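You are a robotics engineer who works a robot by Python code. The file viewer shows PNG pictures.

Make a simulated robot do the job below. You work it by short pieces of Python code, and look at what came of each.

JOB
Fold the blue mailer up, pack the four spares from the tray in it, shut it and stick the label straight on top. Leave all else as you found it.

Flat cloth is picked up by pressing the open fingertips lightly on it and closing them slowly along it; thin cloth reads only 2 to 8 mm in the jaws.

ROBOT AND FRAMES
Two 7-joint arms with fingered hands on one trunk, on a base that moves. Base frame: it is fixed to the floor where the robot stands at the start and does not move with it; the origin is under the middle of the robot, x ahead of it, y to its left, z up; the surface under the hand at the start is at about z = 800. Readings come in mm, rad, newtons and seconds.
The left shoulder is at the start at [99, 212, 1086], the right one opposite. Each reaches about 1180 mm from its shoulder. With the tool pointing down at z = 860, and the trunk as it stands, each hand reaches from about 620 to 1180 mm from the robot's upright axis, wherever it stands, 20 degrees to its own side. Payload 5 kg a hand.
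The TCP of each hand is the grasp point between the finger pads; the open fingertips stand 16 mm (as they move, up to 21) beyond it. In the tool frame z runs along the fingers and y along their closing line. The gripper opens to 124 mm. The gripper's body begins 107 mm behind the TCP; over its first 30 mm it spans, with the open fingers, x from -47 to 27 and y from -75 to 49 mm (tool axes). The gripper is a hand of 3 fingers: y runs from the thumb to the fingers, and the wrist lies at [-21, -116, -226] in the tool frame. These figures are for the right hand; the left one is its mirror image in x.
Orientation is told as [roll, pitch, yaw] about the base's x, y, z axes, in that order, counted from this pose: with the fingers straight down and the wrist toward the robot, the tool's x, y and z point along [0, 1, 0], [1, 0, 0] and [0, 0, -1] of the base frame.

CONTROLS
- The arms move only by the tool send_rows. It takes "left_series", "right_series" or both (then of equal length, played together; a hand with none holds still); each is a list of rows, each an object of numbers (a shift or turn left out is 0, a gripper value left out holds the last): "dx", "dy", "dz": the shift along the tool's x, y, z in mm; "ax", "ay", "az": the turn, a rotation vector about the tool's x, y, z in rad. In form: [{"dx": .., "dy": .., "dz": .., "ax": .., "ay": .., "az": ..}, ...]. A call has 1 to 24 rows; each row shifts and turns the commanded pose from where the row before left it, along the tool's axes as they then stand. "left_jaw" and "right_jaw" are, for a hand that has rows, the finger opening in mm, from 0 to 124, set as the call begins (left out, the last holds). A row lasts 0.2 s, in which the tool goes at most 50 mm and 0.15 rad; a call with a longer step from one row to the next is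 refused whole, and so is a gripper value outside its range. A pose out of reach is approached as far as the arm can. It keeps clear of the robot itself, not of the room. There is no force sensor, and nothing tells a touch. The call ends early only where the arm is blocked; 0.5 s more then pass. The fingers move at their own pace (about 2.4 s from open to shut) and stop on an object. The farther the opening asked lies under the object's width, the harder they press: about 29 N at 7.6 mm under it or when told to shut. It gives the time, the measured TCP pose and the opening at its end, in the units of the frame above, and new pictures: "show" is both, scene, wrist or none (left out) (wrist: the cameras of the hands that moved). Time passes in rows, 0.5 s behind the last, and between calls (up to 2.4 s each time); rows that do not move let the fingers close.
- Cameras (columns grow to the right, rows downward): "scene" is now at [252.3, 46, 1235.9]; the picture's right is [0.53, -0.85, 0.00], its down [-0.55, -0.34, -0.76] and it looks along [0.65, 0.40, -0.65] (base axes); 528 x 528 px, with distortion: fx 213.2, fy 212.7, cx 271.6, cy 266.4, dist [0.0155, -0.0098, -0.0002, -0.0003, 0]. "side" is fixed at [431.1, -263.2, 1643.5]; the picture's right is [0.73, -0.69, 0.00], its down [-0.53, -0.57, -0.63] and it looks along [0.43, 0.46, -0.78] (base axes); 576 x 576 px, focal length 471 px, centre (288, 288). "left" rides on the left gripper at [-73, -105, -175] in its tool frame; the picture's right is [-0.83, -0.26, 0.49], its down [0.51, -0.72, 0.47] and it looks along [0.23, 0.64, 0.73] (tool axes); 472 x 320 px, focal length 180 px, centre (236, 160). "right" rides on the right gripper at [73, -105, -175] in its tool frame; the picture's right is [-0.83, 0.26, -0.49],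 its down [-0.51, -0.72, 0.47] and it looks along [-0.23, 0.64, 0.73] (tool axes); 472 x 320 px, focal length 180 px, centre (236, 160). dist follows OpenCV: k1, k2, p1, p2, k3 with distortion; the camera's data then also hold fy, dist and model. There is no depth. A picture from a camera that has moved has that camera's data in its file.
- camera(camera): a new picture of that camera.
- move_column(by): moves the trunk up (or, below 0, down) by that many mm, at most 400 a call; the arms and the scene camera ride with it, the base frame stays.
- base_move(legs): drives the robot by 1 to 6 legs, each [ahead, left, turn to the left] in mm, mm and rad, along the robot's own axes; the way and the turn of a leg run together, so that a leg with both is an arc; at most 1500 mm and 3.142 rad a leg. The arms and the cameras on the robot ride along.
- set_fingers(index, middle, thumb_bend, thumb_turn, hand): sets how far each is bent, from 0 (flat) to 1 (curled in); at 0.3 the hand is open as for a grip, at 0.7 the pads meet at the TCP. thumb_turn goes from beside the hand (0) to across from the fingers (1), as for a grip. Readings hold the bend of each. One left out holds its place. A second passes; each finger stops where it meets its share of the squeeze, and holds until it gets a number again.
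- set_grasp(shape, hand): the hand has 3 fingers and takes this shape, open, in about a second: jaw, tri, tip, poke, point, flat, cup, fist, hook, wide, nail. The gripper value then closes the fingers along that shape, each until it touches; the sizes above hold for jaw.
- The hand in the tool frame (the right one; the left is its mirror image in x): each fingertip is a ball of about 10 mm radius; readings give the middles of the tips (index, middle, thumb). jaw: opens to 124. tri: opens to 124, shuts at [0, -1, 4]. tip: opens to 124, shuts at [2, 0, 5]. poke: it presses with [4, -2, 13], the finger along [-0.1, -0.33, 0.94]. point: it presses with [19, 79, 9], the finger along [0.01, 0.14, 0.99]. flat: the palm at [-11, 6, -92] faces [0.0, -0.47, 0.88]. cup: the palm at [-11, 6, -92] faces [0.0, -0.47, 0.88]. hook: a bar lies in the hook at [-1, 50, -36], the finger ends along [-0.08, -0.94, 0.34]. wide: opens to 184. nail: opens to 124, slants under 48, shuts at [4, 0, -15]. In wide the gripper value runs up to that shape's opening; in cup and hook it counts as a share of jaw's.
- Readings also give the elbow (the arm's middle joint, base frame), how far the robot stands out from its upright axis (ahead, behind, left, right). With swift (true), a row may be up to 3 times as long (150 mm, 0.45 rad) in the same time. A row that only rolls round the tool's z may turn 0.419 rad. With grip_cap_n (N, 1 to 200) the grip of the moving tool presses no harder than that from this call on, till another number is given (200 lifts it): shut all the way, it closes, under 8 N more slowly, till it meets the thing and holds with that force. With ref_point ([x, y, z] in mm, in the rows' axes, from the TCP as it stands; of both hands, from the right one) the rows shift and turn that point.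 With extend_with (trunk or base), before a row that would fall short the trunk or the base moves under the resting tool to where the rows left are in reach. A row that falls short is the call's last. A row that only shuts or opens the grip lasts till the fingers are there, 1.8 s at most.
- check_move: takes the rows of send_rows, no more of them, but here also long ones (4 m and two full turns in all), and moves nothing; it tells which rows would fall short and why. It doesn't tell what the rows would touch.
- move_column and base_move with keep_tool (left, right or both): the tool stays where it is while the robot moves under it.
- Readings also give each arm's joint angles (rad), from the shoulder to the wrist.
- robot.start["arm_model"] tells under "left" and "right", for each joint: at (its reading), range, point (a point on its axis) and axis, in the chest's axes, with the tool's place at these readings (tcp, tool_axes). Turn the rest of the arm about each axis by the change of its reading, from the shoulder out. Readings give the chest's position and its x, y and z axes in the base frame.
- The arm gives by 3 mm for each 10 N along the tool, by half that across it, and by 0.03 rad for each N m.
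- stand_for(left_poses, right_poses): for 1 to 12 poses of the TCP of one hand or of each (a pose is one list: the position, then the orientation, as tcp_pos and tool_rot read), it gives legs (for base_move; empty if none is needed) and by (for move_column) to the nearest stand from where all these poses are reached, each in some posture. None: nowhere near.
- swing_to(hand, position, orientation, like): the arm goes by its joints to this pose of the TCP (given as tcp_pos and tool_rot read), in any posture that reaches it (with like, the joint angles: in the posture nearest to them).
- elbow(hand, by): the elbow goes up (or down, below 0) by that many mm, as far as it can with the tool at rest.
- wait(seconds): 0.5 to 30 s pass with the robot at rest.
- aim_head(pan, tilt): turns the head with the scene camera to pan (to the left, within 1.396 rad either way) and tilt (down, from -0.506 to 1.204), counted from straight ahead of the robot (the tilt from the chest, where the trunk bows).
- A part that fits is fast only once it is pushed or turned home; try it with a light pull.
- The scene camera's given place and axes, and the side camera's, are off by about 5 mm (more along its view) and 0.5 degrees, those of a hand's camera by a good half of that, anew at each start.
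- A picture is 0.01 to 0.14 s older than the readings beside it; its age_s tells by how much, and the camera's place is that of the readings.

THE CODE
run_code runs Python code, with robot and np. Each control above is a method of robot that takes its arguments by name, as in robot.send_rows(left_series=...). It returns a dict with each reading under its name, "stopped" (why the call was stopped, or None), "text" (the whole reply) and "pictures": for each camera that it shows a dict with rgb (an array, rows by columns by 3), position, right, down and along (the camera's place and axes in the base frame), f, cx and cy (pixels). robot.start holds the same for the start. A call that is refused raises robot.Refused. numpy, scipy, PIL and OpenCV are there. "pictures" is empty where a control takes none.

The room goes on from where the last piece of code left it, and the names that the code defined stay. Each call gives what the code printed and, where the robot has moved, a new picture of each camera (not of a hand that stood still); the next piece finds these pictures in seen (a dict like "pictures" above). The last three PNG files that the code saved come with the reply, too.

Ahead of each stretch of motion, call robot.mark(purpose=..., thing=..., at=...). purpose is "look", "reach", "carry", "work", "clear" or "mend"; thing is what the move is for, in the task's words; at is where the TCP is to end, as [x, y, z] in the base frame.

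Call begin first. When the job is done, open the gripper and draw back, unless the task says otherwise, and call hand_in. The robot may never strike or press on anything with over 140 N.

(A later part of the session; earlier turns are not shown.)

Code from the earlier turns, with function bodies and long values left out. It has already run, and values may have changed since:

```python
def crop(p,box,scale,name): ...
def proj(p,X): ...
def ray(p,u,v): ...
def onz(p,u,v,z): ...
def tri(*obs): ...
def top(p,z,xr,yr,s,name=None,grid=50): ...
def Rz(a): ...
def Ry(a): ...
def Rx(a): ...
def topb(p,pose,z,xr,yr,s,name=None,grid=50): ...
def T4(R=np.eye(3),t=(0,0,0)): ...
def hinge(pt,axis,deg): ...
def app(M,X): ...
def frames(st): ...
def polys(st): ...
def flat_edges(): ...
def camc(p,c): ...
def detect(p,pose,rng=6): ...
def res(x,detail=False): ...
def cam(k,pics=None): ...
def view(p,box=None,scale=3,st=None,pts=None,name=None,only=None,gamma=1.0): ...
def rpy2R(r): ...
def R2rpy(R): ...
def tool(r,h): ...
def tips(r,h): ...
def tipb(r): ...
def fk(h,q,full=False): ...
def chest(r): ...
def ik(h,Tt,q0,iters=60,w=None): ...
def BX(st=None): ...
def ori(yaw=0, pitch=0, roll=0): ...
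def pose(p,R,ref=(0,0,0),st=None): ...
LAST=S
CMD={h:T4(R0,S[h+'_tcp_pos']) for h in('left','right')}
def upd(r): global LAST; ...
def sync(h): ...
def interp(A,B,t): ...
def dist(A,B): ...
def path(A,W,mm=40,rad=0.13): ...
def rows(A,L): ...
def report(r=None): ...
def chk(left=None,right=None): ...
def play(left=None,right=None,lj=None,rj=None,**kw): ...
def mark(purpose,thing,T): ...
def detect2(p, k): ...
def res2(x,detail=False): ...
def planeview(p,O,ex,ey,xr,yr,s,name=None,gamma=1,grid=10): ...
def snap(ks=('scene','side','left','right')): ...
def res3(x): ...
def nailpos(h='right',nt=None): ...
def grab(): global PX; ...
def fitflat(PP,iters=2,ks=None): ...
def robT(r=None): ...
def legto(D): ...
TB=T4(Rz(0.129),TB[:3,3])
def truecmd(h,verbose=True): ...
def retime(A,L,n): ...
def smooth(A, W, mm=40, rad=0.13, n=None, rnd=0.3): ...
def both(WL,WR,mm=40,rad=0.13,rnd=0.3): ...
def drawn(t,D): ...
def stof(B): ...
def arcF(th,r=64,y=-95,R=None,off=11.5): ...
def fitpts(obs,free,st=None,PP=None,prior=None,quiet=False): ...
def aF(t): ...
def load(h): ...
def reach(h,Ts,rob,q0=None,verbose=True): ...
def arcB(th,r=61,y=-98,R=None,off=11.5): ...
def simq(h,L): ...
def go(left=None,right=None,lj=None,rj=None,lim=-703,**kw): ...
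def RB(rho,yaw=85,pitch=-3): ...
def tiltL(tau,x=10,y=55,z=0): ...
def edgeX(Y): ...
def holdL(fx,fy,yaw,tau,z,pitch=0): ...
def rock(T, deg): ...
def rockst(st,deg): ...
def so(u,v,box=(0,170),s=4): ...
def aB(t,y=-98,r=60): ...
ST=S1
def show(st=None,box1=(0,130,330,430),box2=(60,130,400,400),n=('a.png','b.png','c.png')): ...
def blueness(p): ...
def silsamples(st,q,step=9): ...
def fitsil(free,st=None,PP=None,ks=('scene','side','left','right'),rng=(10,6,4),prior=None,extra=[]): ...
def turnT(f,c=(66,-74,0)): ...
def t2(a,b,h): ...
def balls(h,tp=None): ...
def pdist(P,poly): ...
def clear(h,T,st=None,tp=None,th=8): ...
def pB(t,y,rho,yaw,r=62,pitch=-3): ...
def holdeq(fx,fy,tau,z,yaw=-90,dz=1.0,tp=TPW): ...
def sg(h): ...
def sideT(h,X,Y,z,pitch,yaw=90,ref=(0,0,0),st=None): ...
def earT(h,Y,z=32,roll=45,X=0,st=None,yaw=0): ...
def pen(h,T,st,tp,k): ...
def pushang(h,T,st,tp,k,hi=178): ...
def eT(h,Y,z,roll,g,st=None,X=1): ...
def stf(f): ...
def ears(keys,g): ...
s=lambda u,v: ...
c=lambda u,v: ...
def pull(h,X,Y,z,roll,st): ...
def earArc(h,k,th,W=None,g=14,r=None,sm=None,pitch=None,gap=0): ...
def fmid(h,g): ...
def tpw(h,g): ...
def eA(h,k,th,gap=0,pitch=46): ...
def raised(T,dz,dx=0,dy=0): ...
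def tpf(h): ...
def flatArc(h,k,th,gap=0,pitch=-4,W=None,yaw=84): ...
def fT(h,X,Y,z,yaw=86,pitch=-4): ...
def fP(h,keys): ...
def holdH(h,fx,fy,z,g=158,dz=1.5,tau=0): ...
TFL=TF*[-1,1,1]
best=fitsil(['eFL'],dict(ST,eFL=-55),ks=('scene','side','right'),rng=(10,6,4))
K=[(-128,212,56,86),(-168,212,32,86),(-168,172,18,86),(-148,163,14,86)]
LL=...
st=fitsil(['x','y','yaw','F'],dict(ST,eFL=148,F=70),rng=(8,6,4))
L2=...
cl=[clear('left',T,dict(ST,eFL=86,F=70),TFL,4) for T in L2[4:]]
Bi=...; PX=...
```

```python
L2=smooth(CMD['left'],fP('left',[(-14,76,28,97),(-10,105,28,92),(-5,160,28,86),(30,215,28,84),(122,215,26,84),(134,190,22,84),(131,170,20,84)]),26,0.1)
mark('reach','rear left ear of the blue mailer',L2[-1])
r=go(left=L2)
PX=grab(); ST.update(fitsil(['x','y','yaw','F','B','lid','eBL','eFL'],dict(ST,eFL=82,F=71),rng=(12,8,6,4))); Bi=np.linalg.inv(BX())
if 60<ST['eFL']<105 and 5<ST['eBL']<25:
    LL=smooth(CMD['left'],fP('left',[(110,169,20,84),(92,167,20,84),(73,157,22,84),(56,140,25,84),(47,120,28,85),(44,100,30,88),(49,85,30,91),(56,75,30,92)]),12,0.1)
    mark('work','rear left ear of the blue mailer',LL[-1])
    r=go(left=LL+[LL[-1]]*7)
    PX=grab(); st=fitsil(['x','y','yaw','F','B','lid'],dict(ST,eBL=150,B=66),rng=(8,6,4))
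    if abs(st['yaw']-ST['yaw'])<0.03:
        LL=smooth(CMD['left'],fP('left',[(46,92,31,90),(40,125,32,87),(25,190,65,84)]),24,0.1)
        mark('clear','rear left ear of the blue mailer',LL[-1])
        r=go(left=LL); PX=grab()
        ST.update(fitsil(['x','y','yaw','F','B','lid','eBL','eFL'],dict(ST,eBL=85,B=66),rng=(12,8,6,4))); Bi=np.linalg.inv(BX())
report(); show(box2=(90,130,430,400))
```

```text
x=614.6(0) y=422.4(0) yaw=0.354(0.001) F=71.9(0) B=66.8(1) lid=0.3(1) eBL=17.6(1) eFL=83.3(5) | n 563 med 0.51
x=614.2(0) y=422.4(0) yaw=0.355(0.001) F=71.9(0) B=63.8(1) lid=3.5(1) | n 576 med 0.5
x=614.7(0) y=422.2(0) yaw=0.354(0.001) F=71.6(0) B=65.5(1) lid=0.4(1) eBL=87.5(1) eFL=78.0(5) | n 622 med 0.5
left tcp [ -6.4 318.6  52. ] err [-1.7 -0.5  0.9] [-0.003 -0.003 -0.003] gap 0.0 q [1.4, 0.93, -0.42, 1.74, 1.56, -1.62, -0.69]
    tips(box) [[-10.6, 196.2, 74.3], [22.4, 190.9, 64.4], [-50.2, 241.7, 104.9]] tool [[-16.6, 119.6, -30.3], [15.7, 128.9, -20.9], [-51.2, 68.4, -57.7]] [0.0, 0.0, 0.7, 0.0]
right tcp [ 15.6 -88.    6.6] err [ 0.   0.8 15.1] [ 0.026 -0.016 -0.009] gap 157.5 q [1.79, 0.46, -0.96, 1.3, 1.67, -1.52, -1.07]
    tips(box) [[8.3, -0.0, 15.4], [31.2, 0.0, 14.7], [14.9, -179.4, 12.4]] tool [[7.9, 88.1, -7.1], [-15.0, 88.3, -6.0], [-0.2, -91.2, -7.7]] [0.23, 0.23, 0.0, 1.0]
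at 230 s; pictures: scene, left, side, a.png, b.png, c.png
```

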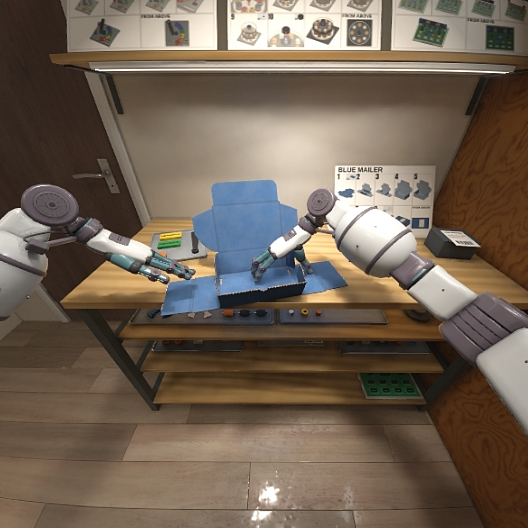

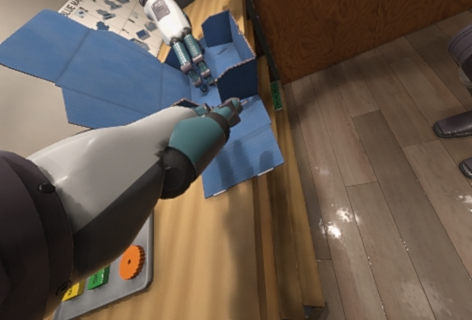

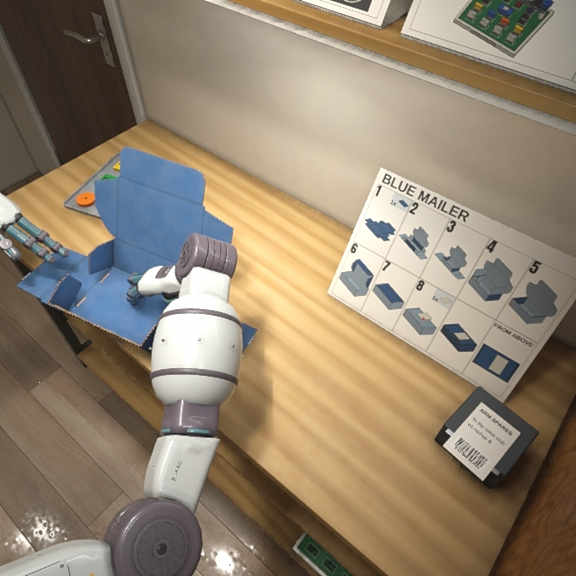

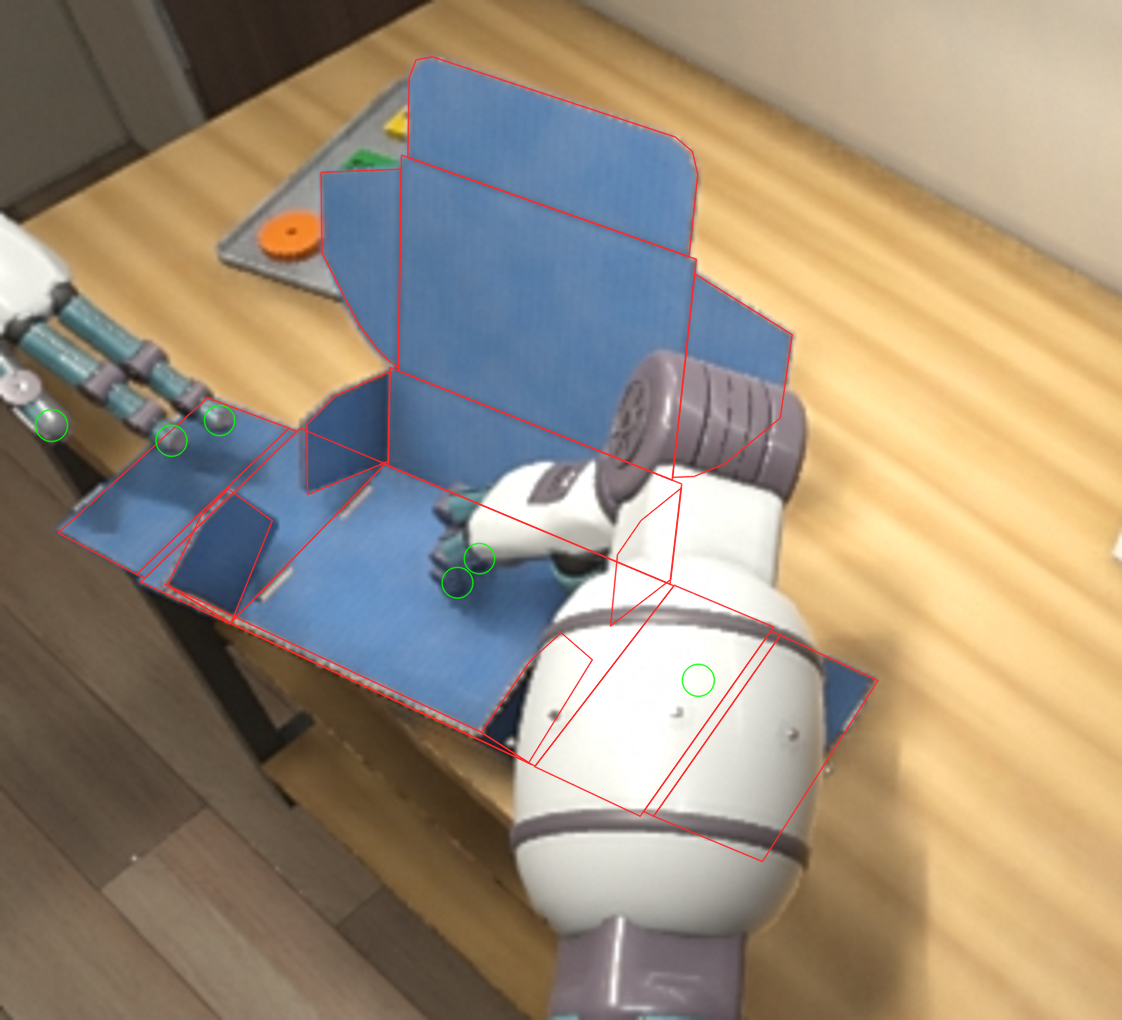

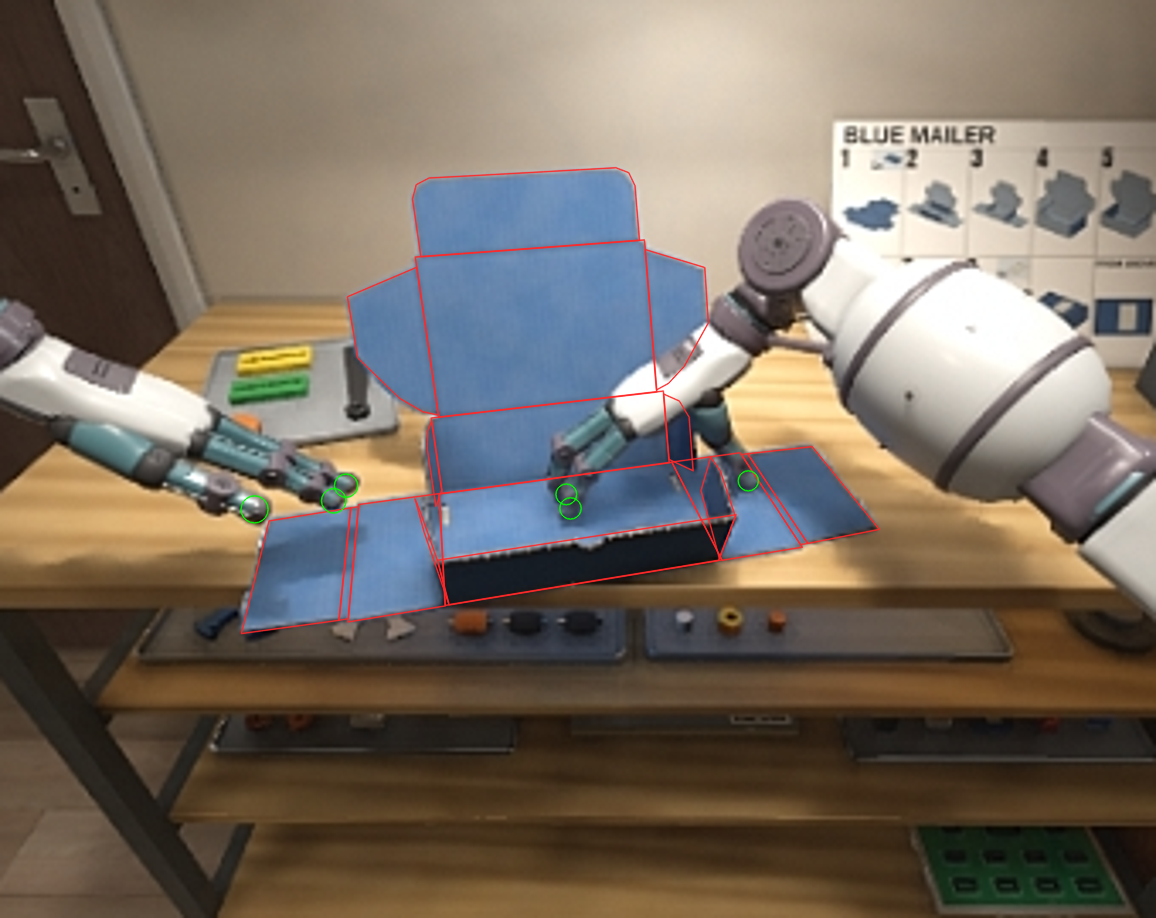

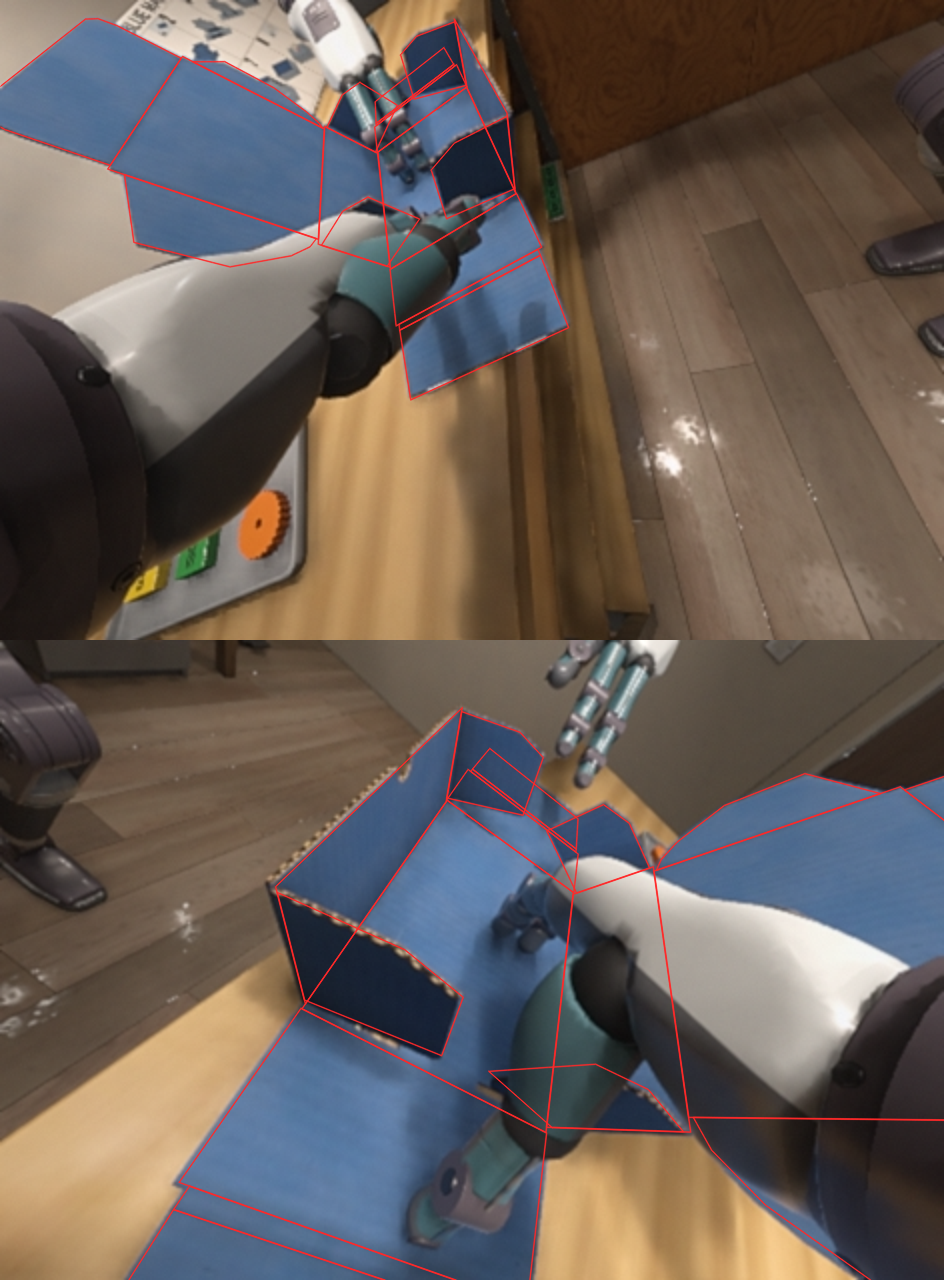

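```python
def S_(h): return 'L' if h=='left' else 'R'
def sst(h,a0,a1,a2,**k): s=S_(h); return dict(ST,**{'o'+s:a0,'s'+s:a1,'i'+s:a2},**k)
def onin(h,st,hh,X=0,off=11.5): return app(np.linalg.inv(BX())@frames(st)['i'+S_(h)],(X,sg(h)*(202.8+hh),-off))
def onout(h,st,r,X=0,off=11.5): return app(np.linalg.inv(BX())@frames(st)['o'+S_(h)],(X,sg(h)*(119.7+r),-off))
def thT(h,p,pitch,g=75,yaw=90): return sideT(h,p[0],abs(p[1]),p[2],pitch,yaw,ref=tpw(h,g)[2])
h='left'; print([round(edgeX(y)) for y in(120,200,265,320,490)])
LIFT=[((0,0,0),62,-50,58),((20,3,1),62,-50,57),((41,9,5),56,-46,55),((58,15,10),47,-40,52),((73,21,15),39,-32,50),((82,28,21),37,-25,47),((80,36,30),46,-20,44)]
for a,hh,X,p in LIFT:
    s=sst(h,*a); q=onin(h,s,hh,X); T=thT(h,q,p); print(a,np.round(q),np.round(app(Bi@T,tpw(h,75)[1])),clear(h,T,s,tpw(h,75)))
pre=thT(h,(-50,305,-18),58); ins=thT(h,(-50,266,-18),58)
print(clear(h,pre,None,tpw(h,75)),'|',clear(h,ins,None,tpw(h,75)))
LL=smooth(CMD[h],[thT(h,(-45,345,40),35),pre,ins],28,0.13); print([clear(h,T,None,tpw(h,max(75,124-10*i))) for i,T in enumerate(LL)])
o=simq(h,LL); print(np.round(o[-1][0],2),min(x[2] for x in o),np.round(o[-1][3]),np.round(app(np.linalg.inv(TB)@ins,(21,-116,-226))))
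print(clear(h,CMD[h],None,tpw(h,124)))
```

```text
[-53, -34, -19, -7, 32]
(0, 0, 0) [-50. 265. -10.] [-34. 214.  71.] iL:thD-5,thT+0
(20, 3, 1) [-50. 259.  45.] [-34. 206. 125.] iL:thD+0,thT+0
(41, 9, 5) [-46. 223.  97.] [-30. 168. 174.] iL:thD+5,thT+0
(58, 15, 10) [-40. 179. 119.] [-24. 120. 193.] iL:thT+0
(73, 21, 15) [-32. 140. 122.] [-16.  78. 195.] iL:thT+0
(82, 28, 21) [-25. 112. 119.] [ -9.  47. 189.] iL:thT+0
(80, 36, 30) [-20.  98. 119.] [ -4.  29. 184.] iL:thT+0
 | iL:thD+3
['', '', '', '', '', '', '', '', '', 'iL:thD+3']
[ 0.88  0.64  0.05  1.66  2.22 -1.31 -1.23] 0.45617193447317983 [-486.  517.  -77.] [-61. 532.  47.]
at 230 s; pictures: none, as the robot has not moved
```

```python
pre=thT(h,(-50,305,-24),58); ins=thT(h,(-50,265,-24),58)
LL=smooth(CMD[h],[thT(h,(-45,350,40),35),pre,ins],26,0.13)
mark('reach','left side wall of the blue mailer',ins)
upd(robot.set_grasp(shape='jaw',hand='left'))
r=go(left=LL,lj=75)
PX=grab(); report(); show(box2=(90,130,430,400))
```

```text
left tcp [-48.5 244.5  18.8] err [ 1.5  0.5 -0.7] [-0.004  0.002 -0.005] gap 74.4 q [0.88, 0.61, 0.07, 1.65, 2.19, -1.34, -1.22]
    tips(box) [[-56.2, 215.3, 56.4], [-33.1, 215.5, 55.6], [-48.4, 267.4, -22.9]] tool [[-7.6, 47.4, 5.1], [15.5, 46.5, 5.2], [0.1, -47.5, 2.5]] [0.46, 0.46, 0.46, 0.99]
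right tcp [ 17.6 -85.6   5.7] err [ 2.   3.2 14.2] [ 0.026 -0.016 -0.009] gap 157.4 q [1.79, 0.46, -0.96, 1.3, 1.67, -1.52, -1.07]
    tips(box) [[10.3, 2.4, 14.5], [33.8, 2.3, 14.3], [17.0, -176.2, 11.8]] tool [[7.9, 88.1, -7.1], [-15.6, 88.2, -6.5], [-0.3, -90.4, -8.0]] [0.23, 0.23, 0.0, 1.0]
at 234 s; pictures: scene, left, side, a.png, b.png, c.png
```

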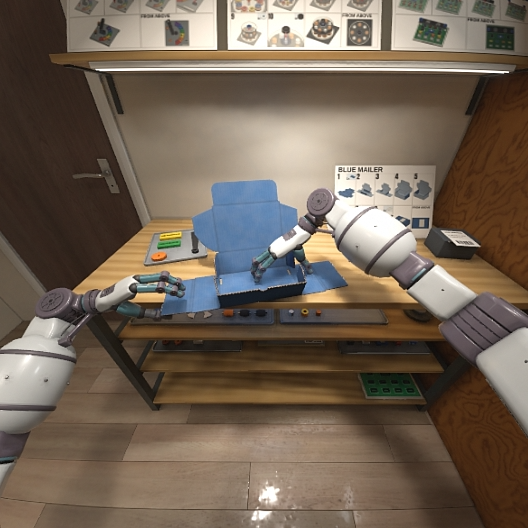

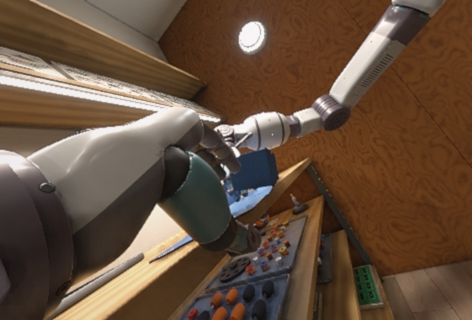

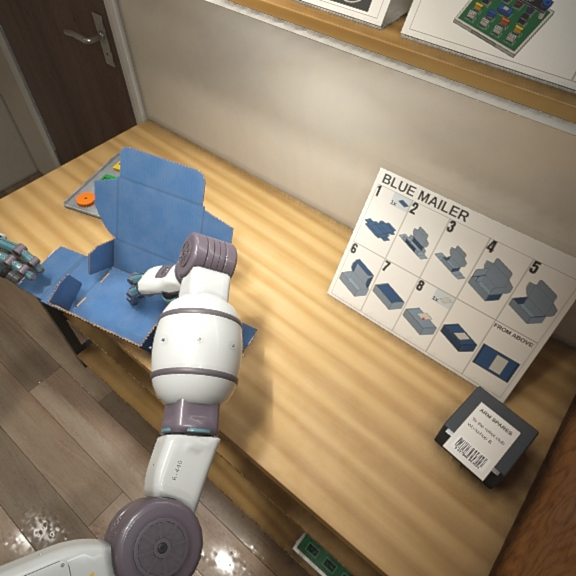

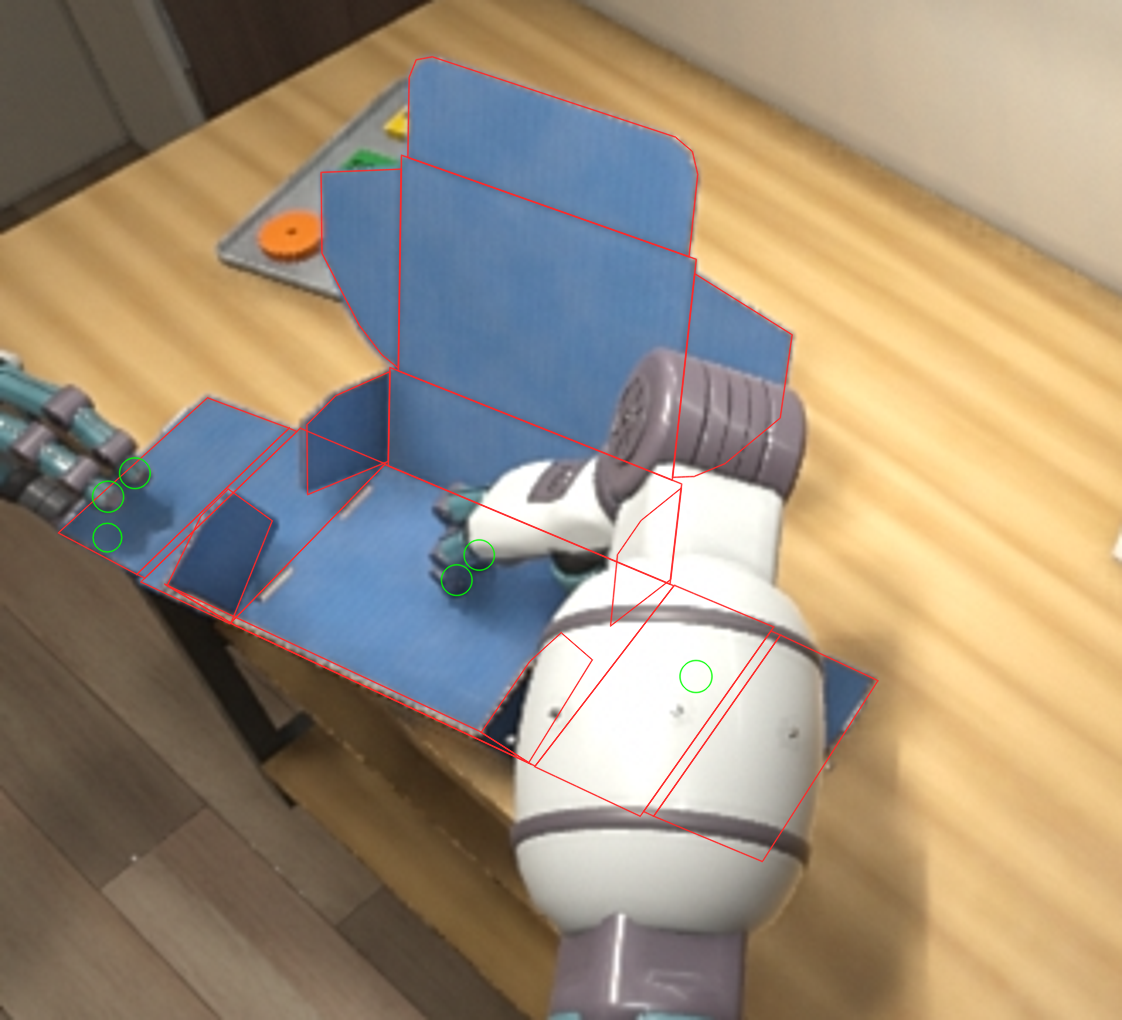

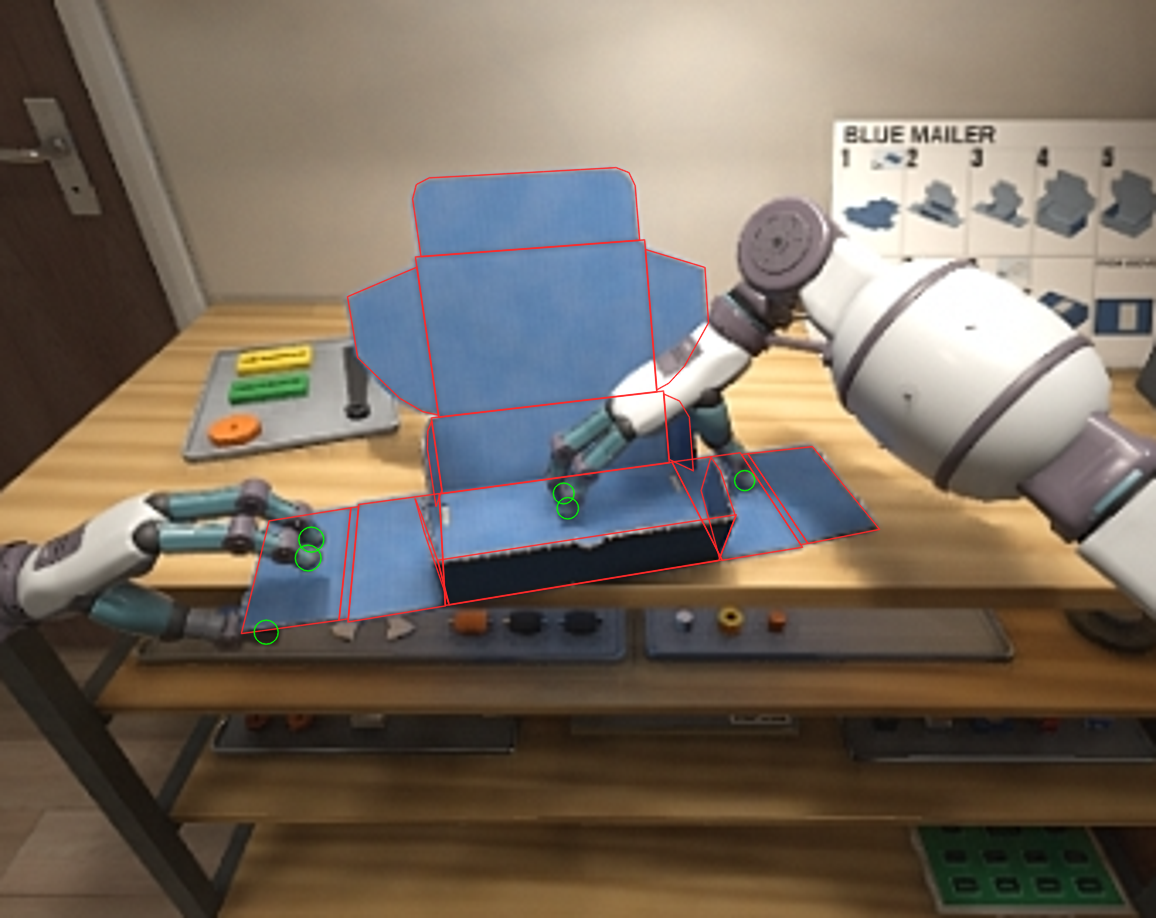

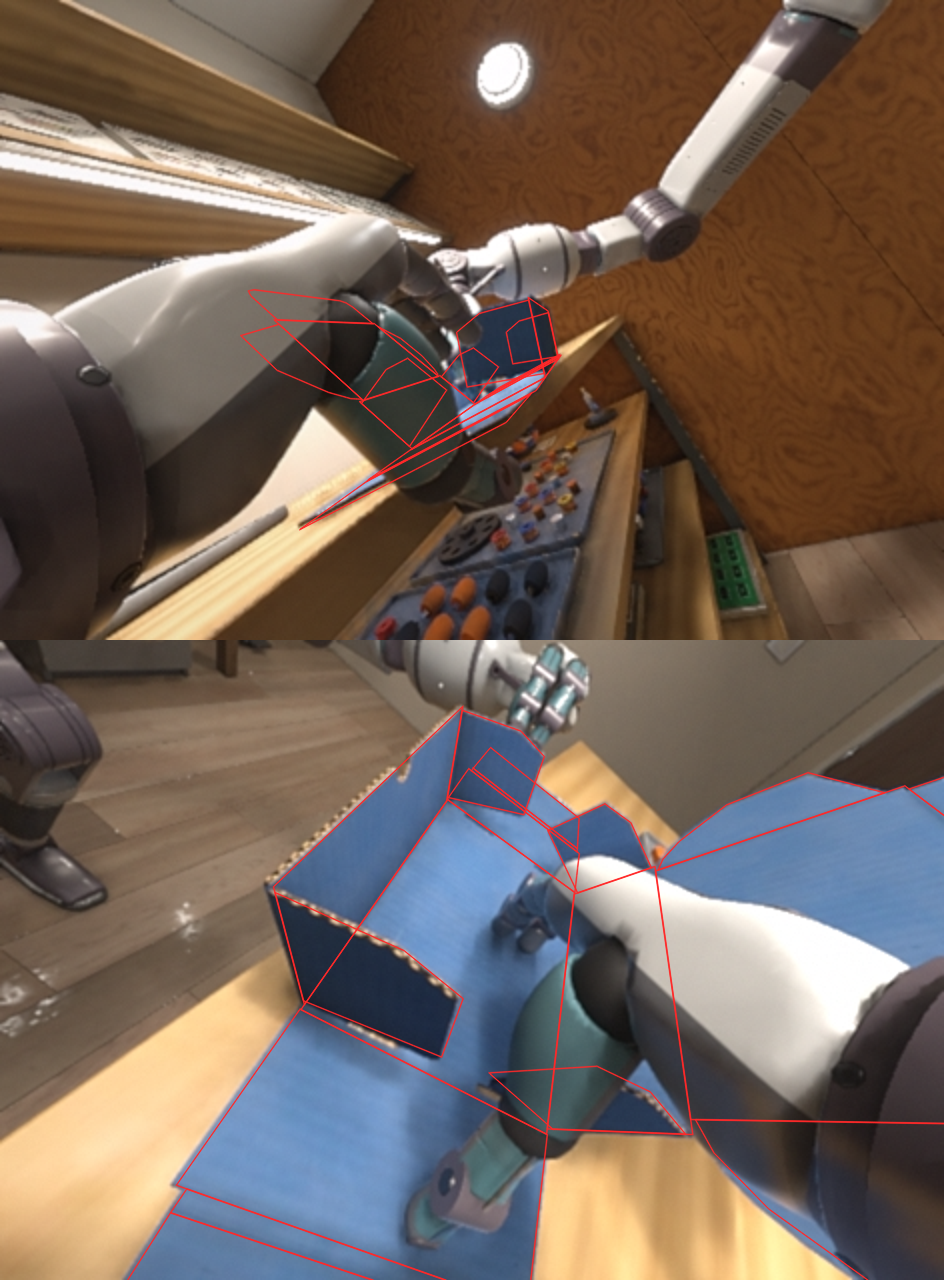

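```python
LIFT=[((0,0,0),64,-50,58),((20,3,1),64,-50,57),((41,9,5),57,-46,55),((58,15,10),47,-40,52),((73,21,15),39,-32,50),((82,28,21),37,-25,47),((80,36,30),46,-20,44)]
def liftK(h,keys): return [thT(h,onin(h,sst(h,*a),hh,X),p) for a,hh,X,p in keys]
LL=smooth(CMD[h],liftK(h,LIFT[:4]),15,0.1)
mark('work','left side wall of the blue mailer',LL[-1])
r=go(left=LL)
PX=grab(); st=fitsil(['x','y','yaw','F','B','oL','iL','eFL','eBL'],sst(h,58,14,10),rng=(14,8,6,4)); report(); show(st,box2=(90,130,430,400))
```

```text
x=615.2(0) y=422.7(0) yaw=0.351(0.002) F=71.7(0) B=65.9(0) oL=62.9(1) iL=1.8(1) eFL=83.8(16) eBL=88.6(2) | n 527 med 0.51
left tcp [-40.5 152.2 161.2] err [-0.5 -1.5  1.6] [-0.     0.003  0.006] gap 73.8 q [1.15, 0.66, -0.11, 1.81, 2.04, -1.16, -0.87]
    tips(box) [[-47.8, 119.0, 195.4], [-24.7, 119.6, 194.6], [-40.7, 179.4, 122.2]] tool [[-7.6, 47.4, 5.1], [15.5, 46.5, 5.2], [0.1, -47.5, 2.5]] [0.46, 0.46, 0.47, 1.0]
right tcp [ 17.5 -85.8   5.6] err [ 1.9  3.  14.1] [ 0.026 -0.016 -0.009] gap 157.0 q [1.79, 0.46, -0.96, 1.3, 1.67, -1.52, -1.07]
    tips(box) [[10.2, 2.2, 14.4], [33.3, 2.9, 13.9], [16.2, -174.7, 12.0]] tool [[7.9, 88.1, -7.1], [-15.2, 89.0, -6.2], [0.4, -88.7, -8.3]] [0.23, 0.23, 0.0, 1.0]
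at 237 s; pictures: scene, left, side, a.png, b.png, c.png
```

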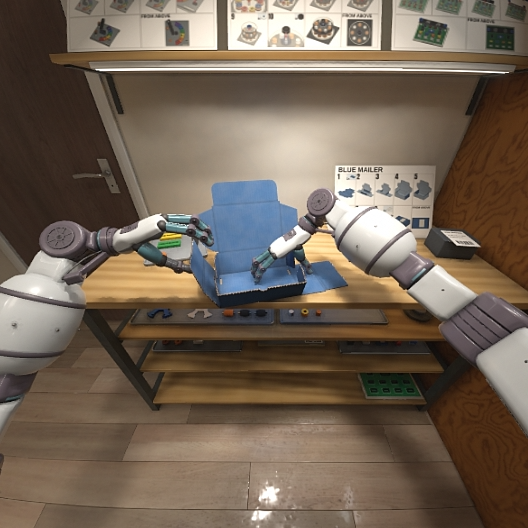

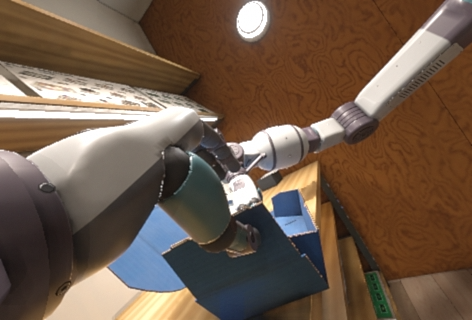

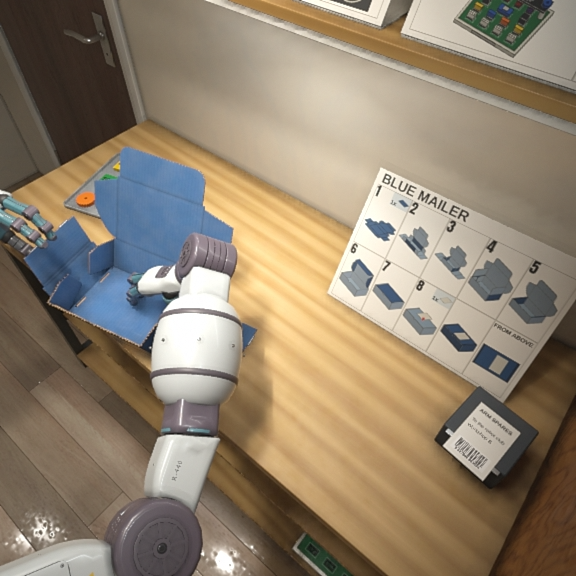

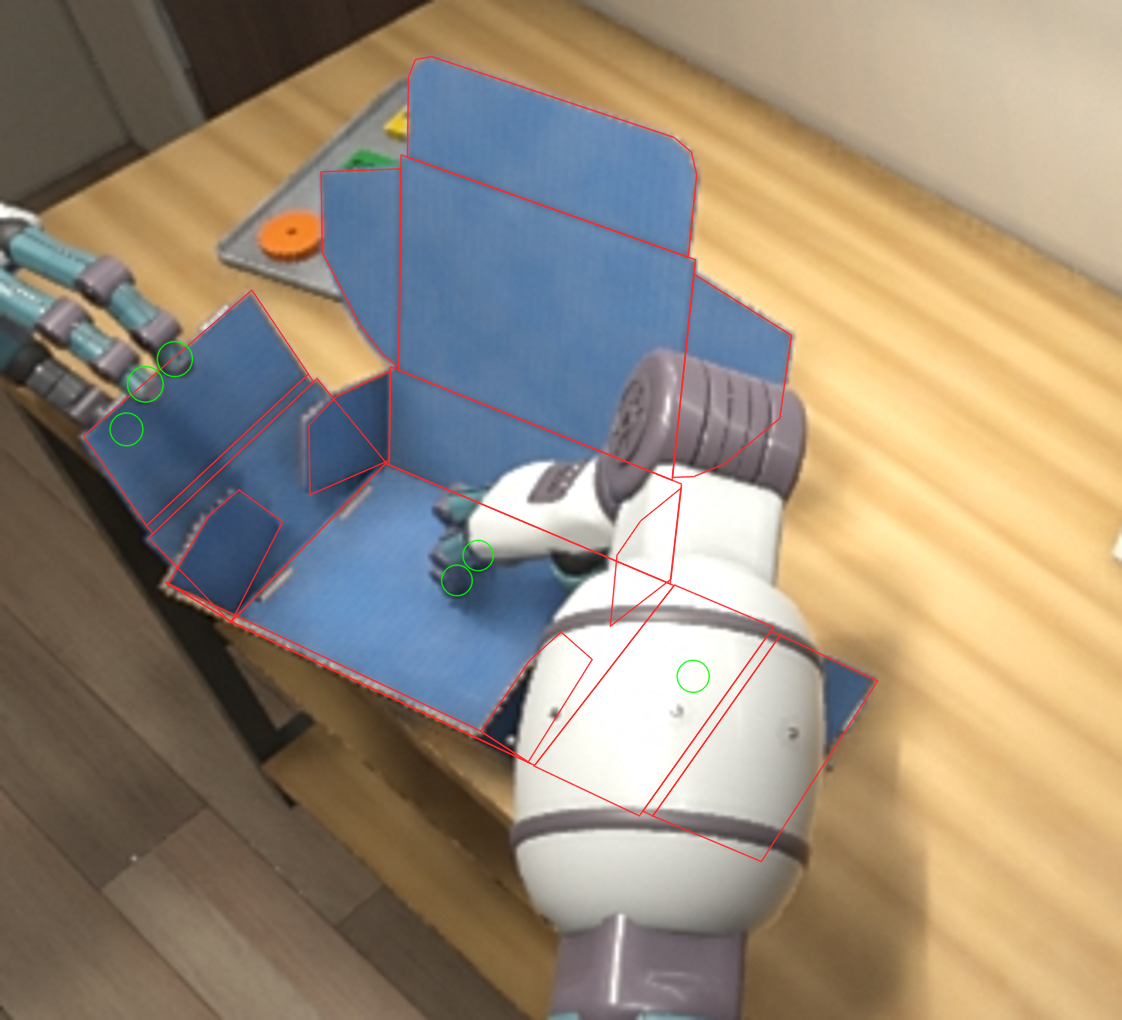

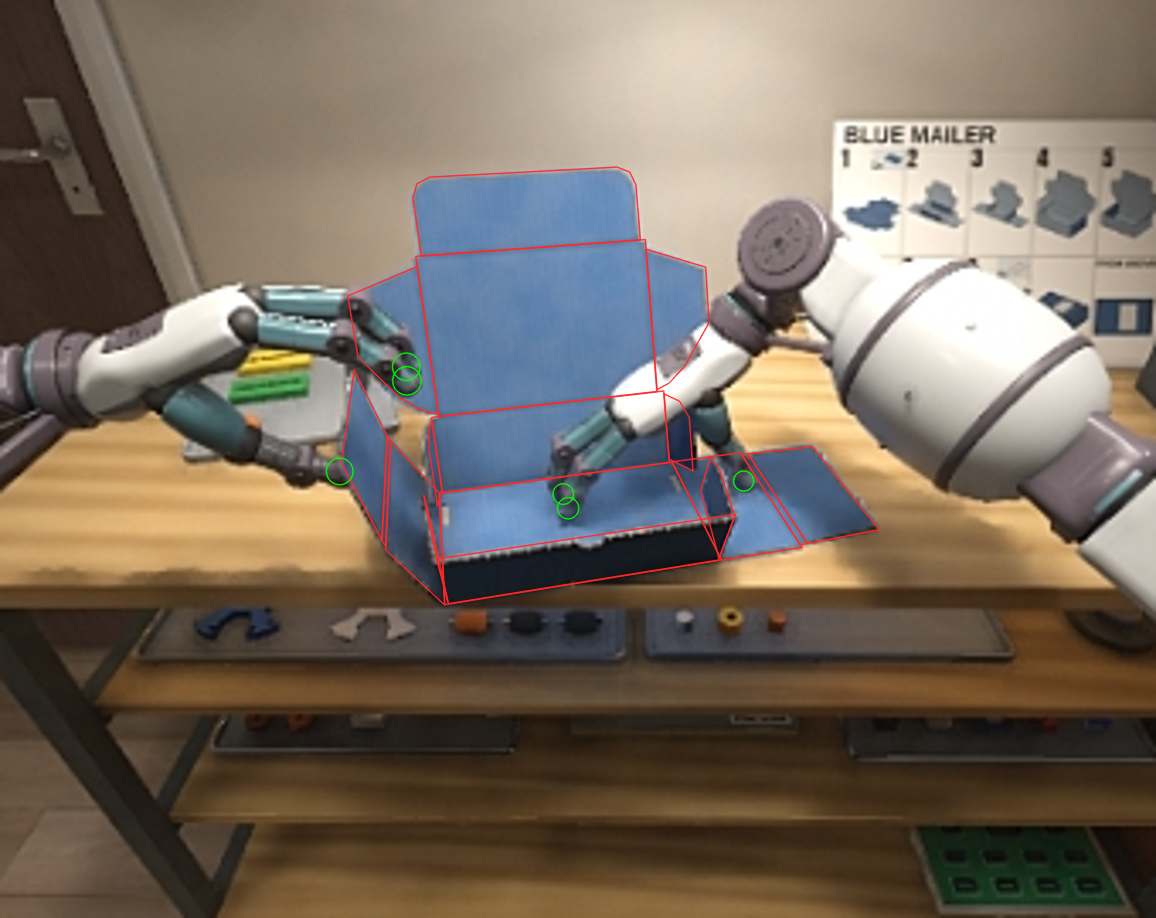

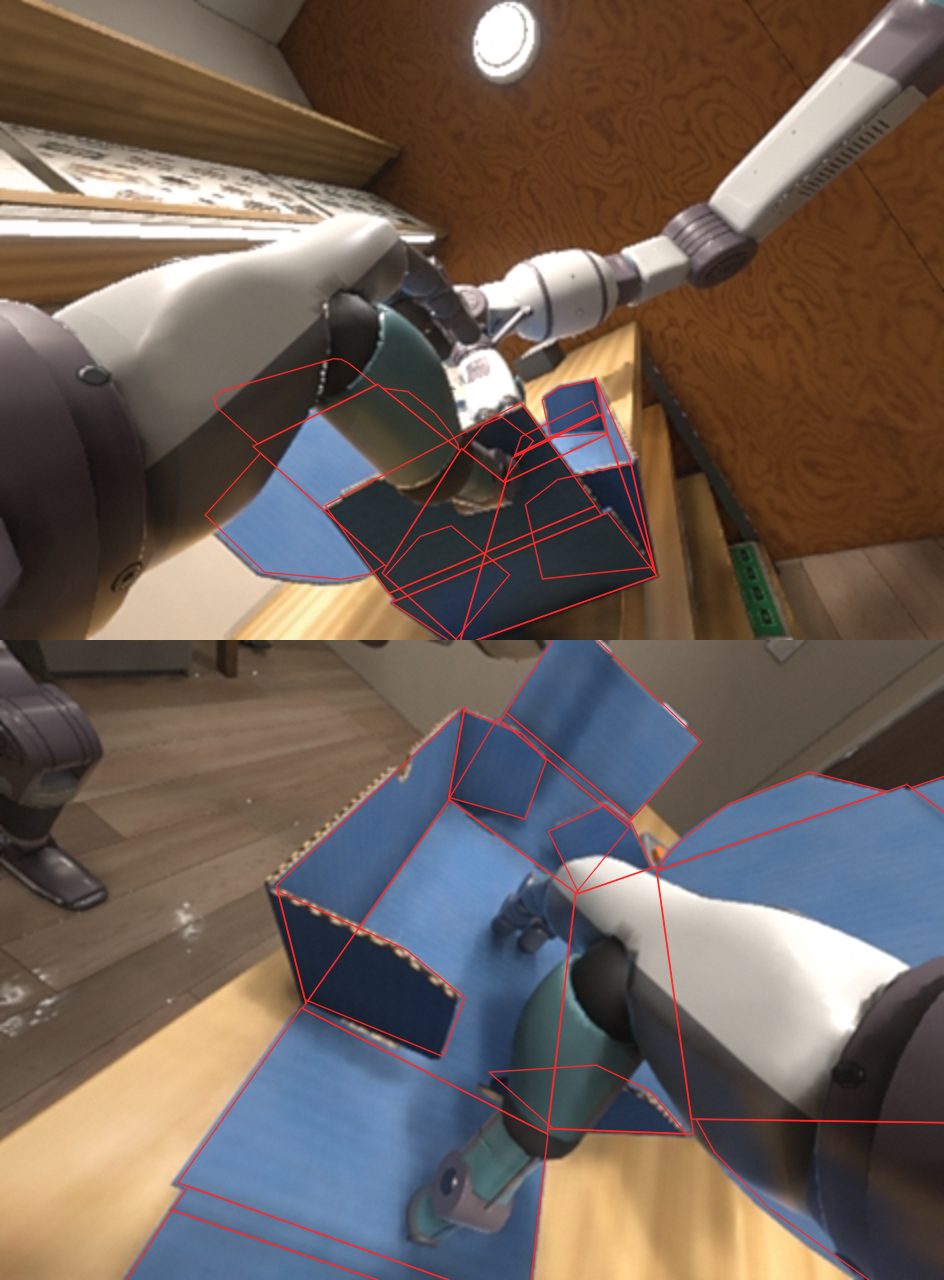

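```python
K=[((76,15,7),49,-34,50),((86,22,14),50,-28,47),((90,30,25),52,-22,44)]
LL=smooth(CMD[h],liftK(h,K),14,0.1)
print([clear(h,T,sst(h,*k[0]),tpw(h,75)) for T,k in zip(liftK(h,K),K)])
mark('work','left side wall of the blue mailer',LL[-1])
r=go(left=LL)
PX=grab(); st=fitsil(['x','y','yaw','F','B','oL','sL','iL'],sst(h,90,30,25),rng=(14,8,6,4),prior=dict(sL=6)); report(); show(st,box2=(90,130,430,400))
```

```text
['iL:thT+0', 'iL:thT+0', 'iL:thT+0']
x=617.0(0) y=423.2(0) yaw=0.345(0.002) F=69.3(0) B=66.4(0) oL=102.8(1) sL=29.5(5) iL=0.3(5) | n 487 med 0.52
left tcp [-22.2  48.5 162.6] err [-0.2 -0.7  2.1] [0.002 0.004 0.003] gap 73.8 q [1.35, 0.6, -0.35, 1.77, 1.84, -1.12, -0.73]
    tips(box) [[-29.5, 10.8, 191.8], [-6.4, 11.4, 191.0], [-23.4, 80.9, 127.7]] tool [[-7.6, 47.4, 5.1], [15.5, 46.5, 5.2], [-1.0, -47.6, 2.7]] [0.46, 0.46, 0.47, 0.99]
right tcp [ 17.5 -86.1   5.9] err [ 1.9  2.8 14.4] [ 0.028 -0.016 -0.007] gap 156.3 q [1.79, 0.46, -0.96, 1.3, 1.67, -1.52, -1.07]
    tips(box) [[10.1, 1.9, 14.9], [33.2, 2.7, 14.4], [16.4, -174.9, 12.2]] tool [[7.9, 88.1, -7.1], [-15.2, 89.0, -6.2], [0.4, -88.7, -8.3]] [0.23, 0.23, 0.0, 1.0]
at 239 s; pictures: scene, left, side, a.png, b.png, c.png
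```

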